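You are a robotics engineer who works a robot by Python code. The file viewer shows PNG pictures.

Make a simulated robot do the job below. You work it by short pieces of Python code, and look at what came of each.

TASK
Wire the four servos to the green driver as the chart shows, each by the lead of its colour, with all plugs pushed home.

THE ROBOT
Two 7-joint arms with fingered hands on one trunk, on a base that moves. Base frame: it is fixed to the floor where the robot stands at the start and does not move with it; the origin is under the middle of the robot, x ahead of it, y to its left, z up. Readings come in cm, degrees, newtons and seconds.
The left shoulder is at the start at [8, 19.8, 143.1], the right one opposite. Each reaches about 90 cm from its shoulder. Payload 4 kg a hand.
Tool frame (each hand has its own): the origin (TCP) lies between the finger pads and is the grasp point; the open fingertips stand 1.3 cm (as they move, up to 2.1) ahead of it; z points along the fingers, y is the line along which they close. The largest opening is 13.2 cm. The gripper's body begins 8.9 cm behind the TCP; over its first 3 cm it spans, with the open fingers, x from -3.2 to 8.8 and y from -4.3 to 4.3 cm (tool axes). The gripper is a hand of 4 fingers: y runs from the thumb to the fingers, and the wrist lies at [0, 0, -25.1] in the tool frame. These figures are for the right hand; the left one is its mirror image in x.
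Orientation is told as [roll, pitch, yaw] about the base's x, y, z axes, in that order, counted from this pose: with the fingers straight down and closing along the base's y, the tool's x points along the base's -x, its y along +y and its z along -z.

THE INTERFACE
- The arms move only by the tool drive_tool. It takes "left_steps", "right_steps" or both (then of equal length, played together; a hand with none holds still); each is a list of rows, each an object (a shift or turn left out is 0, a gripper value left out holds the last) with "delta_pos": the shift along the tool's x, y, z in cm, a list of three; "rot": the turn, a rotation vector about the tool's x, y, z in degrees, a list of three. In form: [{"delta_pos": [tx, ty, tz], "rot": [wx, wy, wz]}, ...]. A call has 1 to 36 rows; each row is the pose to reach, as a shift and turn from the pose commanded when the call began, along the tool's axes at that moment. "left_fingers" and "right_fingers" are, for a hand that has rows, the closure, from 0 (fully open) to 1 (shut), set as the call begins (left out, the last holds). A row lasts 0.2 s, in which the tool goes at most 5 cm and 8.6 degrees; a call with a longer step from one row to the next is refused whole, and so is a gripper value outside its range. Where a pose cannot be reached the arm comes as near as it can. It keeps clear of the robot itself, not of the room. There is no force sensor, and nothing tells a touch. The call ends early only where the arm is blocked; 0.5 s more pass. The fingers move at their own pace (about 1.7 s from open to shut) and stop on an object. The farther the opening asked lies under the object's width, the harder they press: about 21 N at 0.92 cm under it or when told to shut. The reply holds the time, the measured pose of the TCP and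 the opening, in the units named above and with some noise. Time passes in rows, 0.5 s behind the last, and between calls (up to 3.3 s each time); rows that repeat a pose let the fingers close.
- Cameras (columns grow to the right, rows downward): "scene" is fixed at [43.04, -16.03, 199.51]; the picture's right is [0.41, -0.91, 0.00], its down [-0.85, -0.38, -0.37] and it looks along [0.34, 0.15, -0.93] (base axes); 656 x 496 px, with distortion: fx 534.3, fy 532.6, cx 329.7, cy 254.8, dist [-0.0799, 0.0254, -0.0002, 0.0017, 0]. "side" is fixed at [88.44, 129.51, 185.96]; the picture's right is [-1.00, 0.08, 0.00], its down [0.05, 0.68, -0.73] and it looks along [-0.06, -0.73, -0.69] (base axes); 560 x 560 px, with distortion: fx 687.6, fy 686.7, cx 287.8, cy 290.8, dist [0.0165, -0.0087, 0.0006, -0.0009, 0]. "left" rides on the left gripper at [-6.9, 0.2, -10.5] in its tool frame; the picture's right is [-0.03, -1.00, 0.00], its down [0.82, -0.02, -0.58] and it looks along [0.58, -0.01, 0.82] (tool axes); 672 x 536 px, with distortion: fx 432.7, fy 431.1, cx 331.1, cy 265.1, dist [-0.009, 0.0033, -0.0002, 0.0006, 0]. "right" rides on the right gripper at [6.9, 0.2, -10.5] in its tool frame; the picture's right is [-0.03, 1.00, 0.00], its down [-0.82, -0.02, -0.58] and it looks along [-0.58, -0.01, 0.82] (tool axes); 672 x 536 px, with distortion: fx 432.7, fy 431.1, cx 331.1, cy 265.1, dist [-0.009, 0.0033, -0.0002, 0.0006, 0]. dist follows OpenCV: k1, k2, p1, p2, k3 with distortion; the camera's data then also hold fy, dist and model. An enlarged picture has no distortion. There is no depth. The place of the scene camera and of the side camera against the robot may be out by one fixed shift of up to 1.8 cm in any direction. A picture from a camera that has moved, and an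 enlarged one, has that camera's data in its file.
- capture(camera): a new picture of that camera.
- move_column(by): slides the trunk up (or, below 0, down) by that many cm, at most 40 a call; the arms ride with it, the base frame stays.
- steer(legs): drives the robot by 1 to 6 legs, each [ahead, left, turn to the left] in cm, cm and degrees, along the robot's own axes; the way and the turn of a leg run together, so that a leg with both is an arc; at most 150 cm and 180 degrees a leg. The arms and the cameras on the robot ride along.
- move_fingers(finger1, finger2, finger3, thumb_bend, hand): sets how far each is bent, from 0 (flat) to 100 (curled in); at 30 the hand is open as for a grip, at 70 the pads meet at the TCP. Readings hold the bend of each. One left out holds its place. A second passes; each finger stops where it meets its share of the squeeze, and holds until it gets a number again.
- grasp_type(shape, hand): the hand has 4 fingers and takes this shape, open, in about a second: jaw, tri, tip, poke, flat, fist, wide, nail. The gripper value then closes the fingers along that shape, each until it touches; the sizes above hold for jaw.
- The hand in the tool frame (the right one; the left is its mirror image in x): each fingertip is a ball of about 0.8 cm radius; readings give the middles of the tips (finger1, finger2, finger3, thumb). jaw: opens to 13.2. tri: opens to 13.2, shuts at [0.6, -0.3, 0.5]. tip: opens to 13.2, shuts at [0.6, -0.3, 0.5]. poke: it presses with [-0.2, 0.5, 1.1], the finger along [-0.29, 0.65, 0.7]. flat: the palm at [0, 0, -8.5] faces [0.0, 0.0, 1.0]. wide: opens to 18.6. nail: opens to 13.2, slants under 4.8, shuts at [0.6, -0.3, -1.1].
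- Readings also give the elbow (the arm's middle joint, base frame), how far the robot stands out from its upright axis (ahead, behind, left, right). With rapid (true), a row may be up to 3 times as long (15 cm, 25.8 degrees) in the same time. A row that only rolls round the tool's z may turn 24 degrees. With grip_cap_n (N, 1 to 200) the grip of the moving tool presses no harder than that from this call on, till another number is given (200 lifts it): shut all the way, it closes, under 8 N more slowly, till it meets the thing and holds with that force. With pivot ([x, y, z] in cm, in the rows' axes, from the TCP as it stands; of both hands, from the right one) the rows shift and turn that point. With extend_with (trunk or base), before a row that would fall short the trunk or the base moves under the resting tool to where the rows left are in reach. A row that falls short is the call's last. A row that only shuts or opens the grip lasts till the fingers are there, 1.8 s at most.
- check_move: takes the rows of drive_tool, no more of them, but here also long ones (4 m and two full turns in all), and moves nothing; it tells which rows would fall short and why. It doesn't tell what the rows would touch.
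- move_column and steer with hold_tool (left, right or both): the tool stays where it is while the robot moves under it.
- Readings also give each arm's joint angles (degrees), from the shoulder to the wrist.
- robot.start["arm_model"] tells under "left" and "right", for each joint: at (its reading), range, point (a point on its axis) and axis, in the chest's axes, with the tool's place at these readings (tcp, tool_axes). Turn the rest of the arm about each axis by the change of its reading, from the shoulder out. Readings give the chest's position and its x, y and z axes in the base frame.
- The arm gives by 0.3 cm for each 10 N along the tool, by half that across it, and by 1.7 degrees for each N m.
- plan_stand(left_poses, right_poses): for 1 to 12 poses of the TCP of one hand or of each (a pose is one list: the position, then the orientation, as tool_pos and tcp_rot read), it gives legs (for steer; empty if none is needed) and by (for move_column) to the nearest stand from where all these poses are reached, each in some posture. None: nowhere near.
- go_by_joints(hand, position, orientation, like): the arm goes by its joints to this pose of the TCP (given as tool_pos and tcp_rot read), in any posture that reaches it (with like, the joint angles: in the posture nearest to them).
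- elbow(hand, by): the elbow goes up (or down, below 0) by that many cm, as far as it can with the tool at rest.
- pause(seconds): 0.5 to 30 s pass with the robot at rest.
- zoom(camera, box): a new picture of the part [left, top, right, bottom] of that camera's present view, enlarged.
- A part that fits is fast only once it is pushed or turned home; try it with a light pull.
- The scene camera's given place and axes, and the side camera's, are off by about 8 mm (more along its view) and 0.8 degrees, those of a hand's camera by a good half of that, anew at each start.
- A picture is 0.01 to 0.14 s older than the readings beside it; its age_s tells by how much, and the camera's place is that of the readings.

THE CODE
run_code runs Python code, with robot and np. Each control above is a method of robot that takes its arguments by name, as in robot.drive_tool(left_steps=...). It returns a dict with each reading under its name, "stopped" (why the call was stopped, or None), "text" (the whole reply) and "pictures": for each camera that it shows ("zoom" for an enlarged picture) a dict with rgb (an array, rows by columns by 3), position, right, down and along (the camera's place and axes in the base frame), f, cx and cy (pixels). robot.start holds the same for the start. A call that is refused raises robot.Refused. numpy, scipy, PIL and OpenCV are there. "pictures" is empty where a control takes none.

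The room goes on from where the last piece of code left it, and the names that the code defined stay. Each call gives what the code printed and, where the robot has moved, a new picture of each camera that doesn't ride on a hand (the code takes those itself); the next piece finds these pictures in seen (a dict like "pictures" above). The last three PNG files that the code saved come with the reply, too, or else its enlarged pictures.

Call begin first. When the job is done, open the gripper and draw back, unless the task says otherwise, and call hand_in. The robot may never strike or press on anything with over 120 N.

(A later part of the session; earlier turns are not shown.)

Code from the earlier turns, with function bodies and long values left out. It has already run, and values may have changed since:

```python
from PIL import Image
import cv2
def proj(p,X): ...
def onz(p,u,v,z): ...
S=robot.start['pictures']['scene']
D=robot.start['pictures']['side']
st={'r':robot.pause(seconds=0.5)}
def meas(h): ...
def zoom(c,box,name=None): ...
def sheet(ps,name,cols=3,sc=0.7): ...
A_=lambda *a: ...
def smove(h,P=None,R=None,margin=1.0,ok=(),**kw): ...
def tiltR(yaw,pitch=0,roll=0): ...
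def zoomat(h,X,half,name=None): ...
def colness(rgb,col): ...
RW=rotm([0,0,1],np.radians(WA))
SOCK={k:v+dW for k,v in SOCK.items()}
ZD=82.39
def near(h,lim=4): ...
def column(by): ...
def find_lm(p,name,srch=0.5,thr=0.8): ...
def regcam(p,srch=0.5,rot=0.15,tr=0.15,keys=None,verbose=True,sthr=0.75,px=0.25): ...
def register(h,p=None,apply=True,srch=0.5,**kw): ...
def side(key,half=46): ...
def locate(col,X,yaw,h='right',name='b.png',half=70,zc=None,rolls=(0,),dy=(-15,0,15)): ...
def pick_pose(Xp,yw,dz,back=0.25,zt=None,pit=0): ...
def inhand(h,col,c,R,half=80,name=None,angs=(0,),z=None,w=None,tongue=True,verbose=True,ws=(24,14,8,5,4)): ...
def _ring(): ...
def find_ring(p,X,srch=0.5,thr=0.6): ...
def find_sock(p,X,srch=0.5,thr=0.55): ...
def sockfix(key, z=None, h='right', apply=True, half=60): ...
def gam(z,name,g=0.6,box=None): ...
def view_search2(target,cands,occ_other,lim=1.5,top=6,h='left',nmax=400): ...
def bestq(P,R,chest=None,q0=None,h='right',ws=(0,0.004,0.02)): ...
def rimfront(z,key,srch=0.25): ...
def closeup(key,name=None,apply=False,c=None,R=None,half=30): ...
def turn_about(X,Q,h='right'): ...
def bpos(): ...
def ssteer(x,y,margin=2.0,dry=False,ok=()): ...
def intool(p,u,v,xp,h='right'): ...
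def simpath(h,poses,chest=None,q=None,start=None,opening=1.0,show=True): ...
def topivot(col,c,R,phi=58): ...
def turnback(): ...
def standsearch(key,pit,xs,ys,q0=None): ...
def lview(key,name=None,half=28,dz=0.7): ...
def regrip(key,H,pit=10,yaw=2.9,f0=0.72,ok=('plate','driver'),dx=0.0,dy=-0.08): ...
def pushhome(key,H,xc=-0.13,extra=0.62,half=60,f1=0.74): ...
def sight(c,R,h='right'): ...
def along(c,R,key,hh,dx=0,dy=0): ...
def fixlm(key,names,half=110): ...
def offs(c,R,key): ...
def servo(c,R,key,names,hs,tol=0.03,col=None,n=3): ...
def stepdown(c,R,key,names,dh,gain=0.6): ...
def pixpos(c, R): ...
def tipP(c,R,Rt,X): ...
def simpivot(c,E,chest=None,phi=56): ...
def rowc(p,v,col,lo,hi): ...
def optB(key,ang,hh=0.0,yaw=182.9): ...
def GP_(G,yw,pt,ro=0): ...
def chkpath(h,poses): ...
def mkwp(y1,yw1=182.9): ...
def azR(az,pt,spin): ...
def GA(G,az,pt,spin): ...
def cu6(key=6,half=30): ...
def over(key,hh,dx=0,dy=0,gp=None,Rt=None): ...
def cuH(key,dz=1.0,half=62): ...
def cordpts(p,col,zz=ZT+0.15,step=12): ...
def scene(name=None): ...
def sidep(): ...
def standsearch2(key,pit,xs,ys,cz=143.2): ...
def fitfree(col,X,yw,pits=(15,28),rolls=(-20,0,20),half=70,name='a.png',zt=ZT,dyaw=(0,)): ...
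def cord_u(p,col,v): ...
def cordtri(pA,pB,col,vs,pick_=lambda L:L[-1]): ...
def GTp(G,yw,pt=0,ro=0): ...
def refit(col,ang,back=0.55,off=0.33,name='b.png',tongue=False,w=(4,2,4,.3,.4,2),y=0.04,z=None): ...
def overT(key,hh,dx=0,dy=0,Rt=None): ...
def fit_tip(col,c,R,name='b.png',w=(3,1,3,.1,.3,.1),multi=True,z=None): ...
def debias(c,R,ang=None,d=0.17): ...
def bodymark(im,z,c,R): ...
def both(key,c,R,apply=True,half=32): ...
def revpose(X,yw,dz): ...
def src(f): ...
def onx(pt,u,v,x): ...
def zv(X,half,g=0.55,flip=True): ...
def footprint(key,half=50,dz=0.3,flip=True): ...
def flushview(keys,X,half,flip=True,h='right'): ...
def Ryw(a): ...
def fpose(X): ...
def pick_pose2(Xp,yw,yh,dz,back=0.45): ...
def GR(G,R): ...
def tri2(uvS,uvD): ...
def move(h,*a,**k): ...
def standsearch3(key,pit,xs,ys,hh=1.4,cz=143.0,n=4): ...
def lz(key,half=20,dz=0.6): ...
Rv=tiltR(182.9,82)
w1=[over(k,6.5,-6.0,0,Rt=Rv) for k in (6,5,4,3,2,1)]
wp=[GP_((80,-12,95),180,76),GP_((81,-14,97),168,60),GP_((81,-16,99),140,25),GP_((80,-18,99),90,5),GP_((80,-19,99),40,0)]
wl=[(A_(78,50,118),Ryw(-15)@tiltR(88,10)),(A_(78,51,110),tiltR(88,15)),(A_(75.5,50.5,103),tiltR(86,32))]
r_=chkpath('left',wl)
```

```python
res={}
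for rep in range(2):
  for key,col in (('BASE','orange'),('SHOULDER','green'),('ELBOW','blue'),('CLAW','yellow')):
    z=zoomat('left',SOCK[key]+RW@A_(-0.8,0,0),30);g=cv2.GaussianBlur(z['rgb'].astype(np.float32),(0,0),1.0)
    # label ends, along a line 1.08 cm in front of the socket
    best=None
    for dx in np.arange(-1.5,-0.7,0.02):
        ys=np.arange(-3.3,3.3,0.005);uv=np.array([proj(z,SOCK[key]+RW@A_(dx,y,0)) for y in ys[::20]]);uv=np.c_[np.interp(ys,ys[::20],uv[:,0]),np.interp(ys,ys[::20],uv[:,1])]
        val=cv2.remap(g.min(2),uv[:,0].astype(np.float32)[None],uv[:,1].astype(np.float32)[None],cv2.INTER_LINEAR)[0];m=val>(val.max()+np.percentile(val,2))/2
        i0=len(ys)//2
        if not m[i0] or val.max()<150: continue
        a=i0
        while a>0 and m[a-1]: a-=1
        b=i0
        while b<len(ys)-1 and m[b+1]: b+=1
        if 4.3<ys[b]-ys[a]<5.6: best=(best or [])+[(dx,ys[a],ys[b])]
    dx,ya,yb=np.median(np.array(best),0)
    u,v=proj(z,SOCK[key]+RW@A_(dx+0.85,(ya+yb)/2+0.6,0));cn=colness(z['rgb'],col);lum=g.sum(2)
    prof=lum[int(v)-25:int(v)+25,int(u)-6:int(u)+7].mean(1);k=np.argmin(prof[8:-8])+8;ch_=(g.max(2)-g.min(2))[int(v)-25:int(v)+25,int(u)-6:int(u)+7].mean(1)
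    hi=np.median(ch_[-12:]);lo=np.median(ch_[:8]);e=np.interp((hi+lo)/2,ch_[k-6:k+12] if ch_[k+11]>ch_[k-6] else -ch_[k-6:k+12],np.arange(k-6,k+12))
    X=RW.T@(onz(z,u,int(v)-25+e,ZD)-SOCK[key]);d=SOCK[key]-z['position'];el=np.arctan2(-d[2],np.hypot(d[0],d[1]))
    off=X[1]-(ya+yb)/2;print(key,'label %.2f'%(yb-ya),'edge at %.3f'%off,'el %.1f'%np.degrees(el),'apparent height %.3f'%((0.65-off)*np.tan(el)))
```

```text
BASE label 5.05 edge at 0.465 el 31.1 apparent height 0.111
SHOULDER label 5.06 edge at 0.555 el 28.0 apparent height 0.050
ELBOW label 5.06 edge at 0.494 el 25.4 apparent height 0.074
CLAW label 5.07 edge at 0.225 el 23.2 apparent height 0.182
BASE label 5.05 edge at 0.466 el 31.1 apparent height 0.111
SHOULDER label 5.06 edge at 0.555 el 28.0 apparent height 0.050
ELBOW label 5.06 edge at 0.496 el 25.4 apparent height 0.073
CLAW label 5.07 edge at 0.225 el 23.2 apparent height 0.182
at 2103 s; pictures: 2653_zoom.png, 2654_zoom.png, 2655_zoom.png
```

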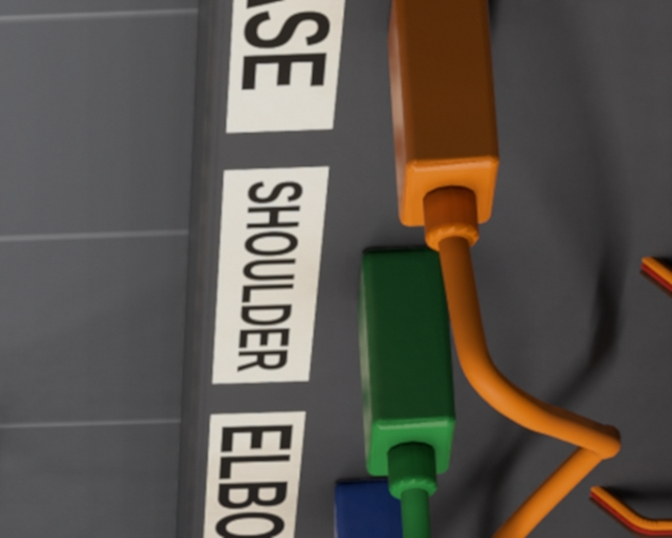

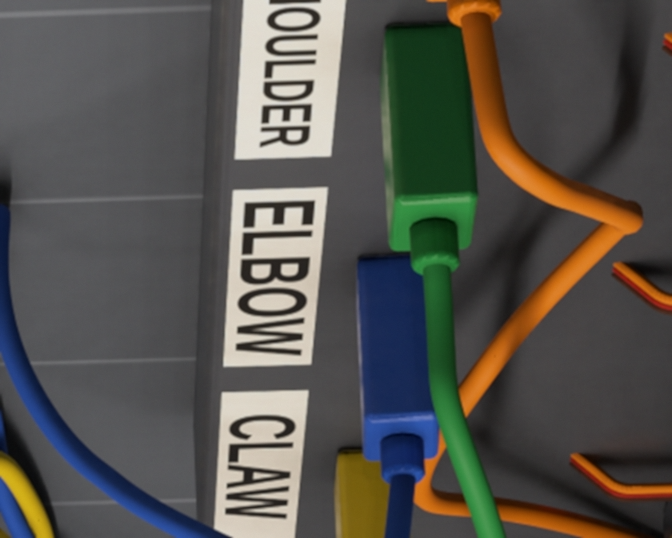

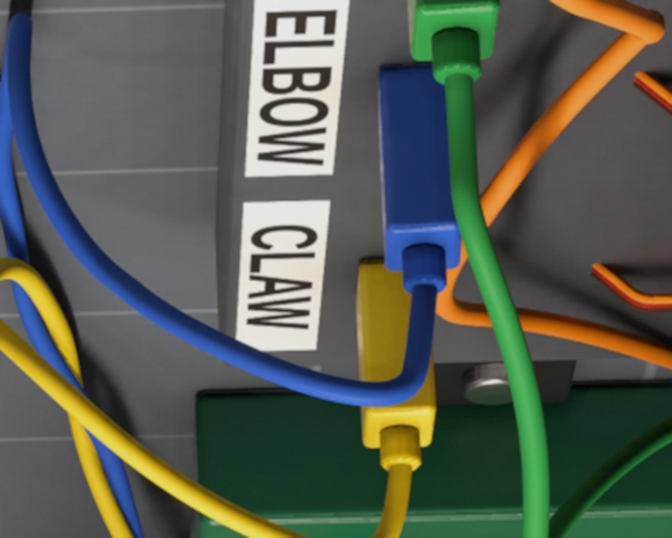

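```python
ims=[]
for key in ('BASE','SHOULDER','ELBOW','CLAW'):
    zs=[zoomat('left',SOCK[key]+RW@A_(-0.3,0.65,0),20) for _ in range(3)];z=zs[0];g=np.mean([z_['rgb'].astype(float) for z_ in zs],0)
    u,v=proj(z,SOCK[key]+RW@A_(0,0.65,0));s_=np.linalg.norm(proj(z,SOCK[key]+RW[:,0])-proj(z,SOCK[key]));w=int(1.15*s_);h_=int(0.75*s_)
    c=g[max(0,int(v)-h_):int(v)+h_,max(0,int(u)-w):int(u)+w];c=(255*(c/255.)**0.55).astype(np.uint8)[::-1,::-1]
    ims.append(cv2.resize(c,(690,450),interpolation=cv2.INTER_CUBIC))
sheet(ims,'a.png',2,0.85)
```

```text
at 2103 s; pictures: a.png
```

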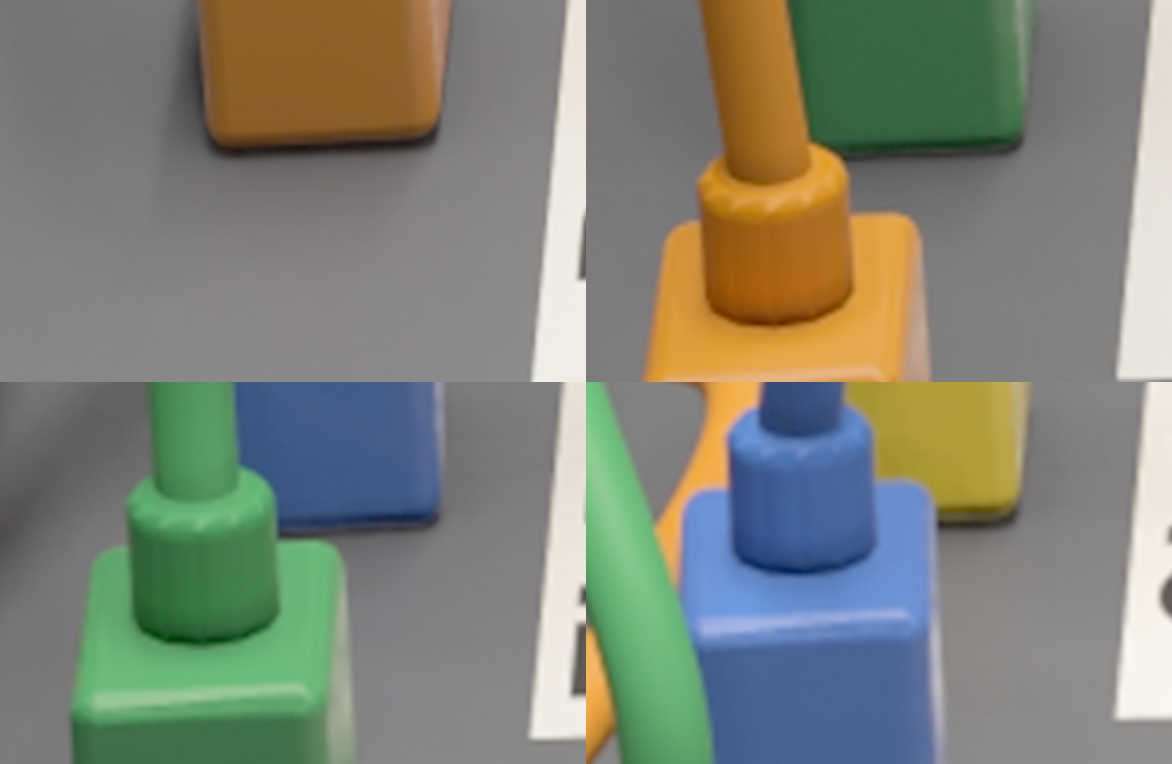

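```python
for P,R in ((A_(78,51,110),tiltR(88,15)),(A_(78,50,118),Ryw(-15)@tiltR(88,10)),(A_(81,45,127),Ryw(-38)@tiltR(89,6))):
    smove('left',P,R,step=2,astep=4,margin=2.5,quiet=True);assert np.linalg.norm(meas('left')[0]-P)<1
wr=[GP_((82,-17,106),20,-12),GP_((84,-17,116),2.9,-30)]
r_=chkpath('right',wr);assert 'every row' in r_['text']
for P,R in wr:
    smove('right',P,R,step=2,astep=4,margin=2.5);assert np.linalg.norm(meas('right')[0]-P)<1
smove('right',f=0.0,hold=9,quiet=True,margin=2.5);smove('left',f=0.0,hold=6,quiet=True,margin=2.5)
ssteer(12,0)
print(st['r']['left_opening'],st['r']['right_opening'],near('left',15),near('right',15))
u,v=proj(S,A_(86,-2,83));z1=zoom('scene',[u-135,v-102,u+135,v+102]);Image.fromarray(z1['rgb']).save('a.png')
u,v=proj(D,A_(86,-2,83));z2=zoom('side',[u-85,v-85,u+85,v+85]);Image.fromarray(z2['rgb']).save('b.png')
s0=robot.start['pictures'];sheet([s0['side']['rgb'],zoom('side',[0,0,560,560])['rgb']],'c.png',2,1.0)
```

```text
every row is in reach
right fingertips at the last pose, as now bent (base frame): [[80.7, -14.4, 114.2], [83.8, -14.2, 116.0], [84.1, -19.6, 116.0], [81.0, -19.7, 114.2]]
right [ 80.59 -17.4  104.55] [0.2, -11.9, 20.1] err [0.02 0.12 0.03] 0.26 open 3.61 q [6.4, -16.7, 54.0, 86.7, 124.9, 149.1, 5.1]
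right [ 83.03 -16.95 114.05] [-0.1, -30.0, 3.0] err [ 0.02  0.1  -0.07] 0.1 open 3.61 q [4.1, -15.5, 50.4, 106.0, 126.8, 144.1, 28.0]
{}
base [11.83, -0.01, 0.3] L [60.18, 40.78, 127.07] R [62.77, -21.06, 114.14] [-0.1, -30.0, 3.3] chest [12.04, 0.01, 142.44]
13.16 13.13 {} {'rwall': (13.4, 'finger')}
at 2122 s; pictures: scene, side, a.png, b.png, c.png
```

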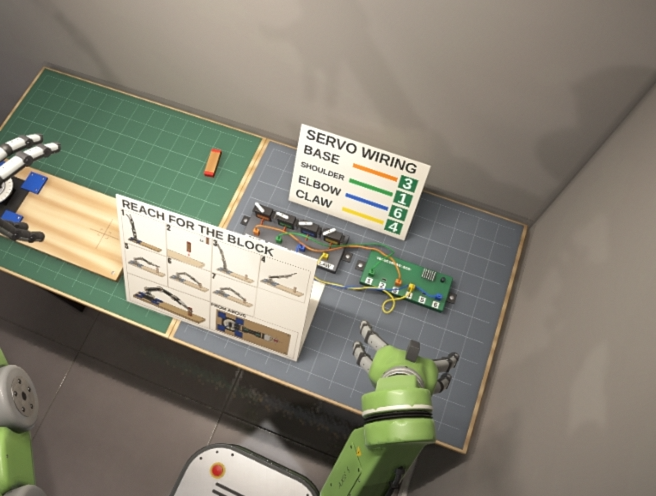

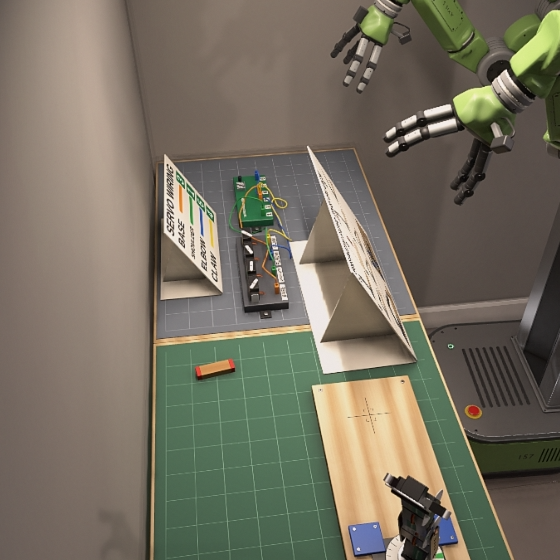

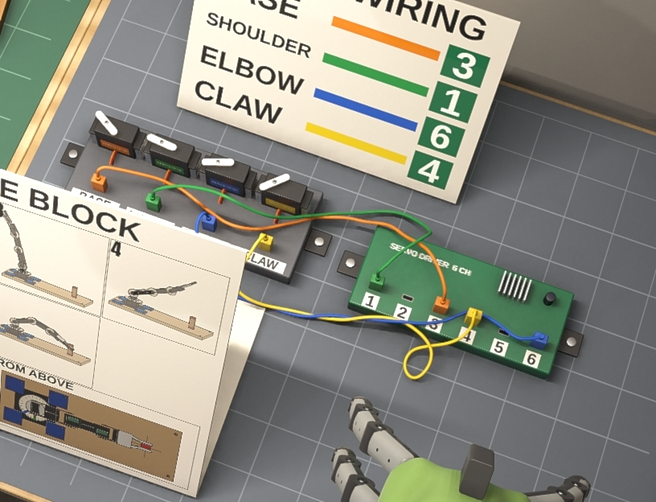

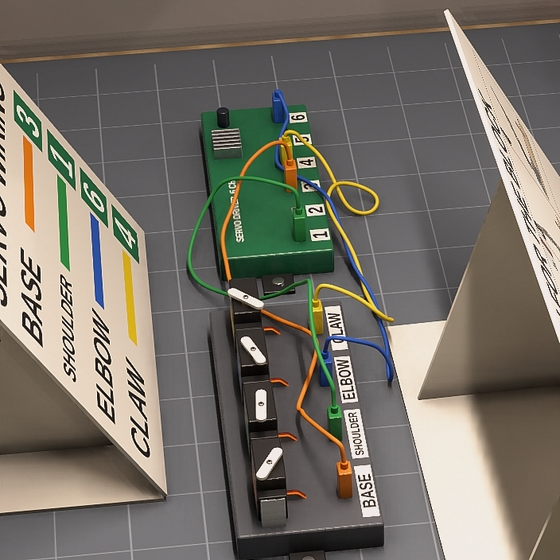

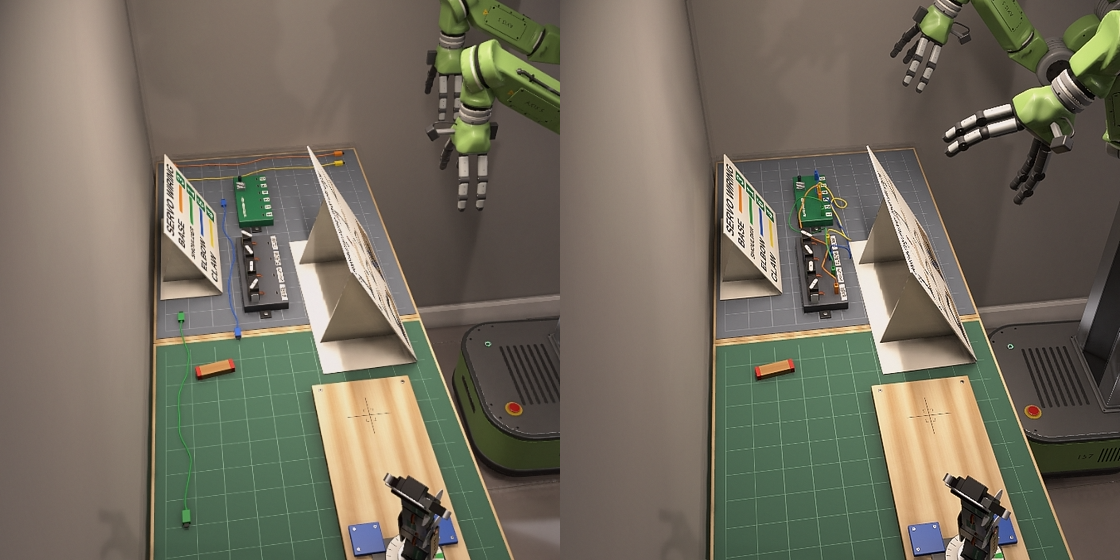

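Request:
hand_in()

```text
Handed in.
```

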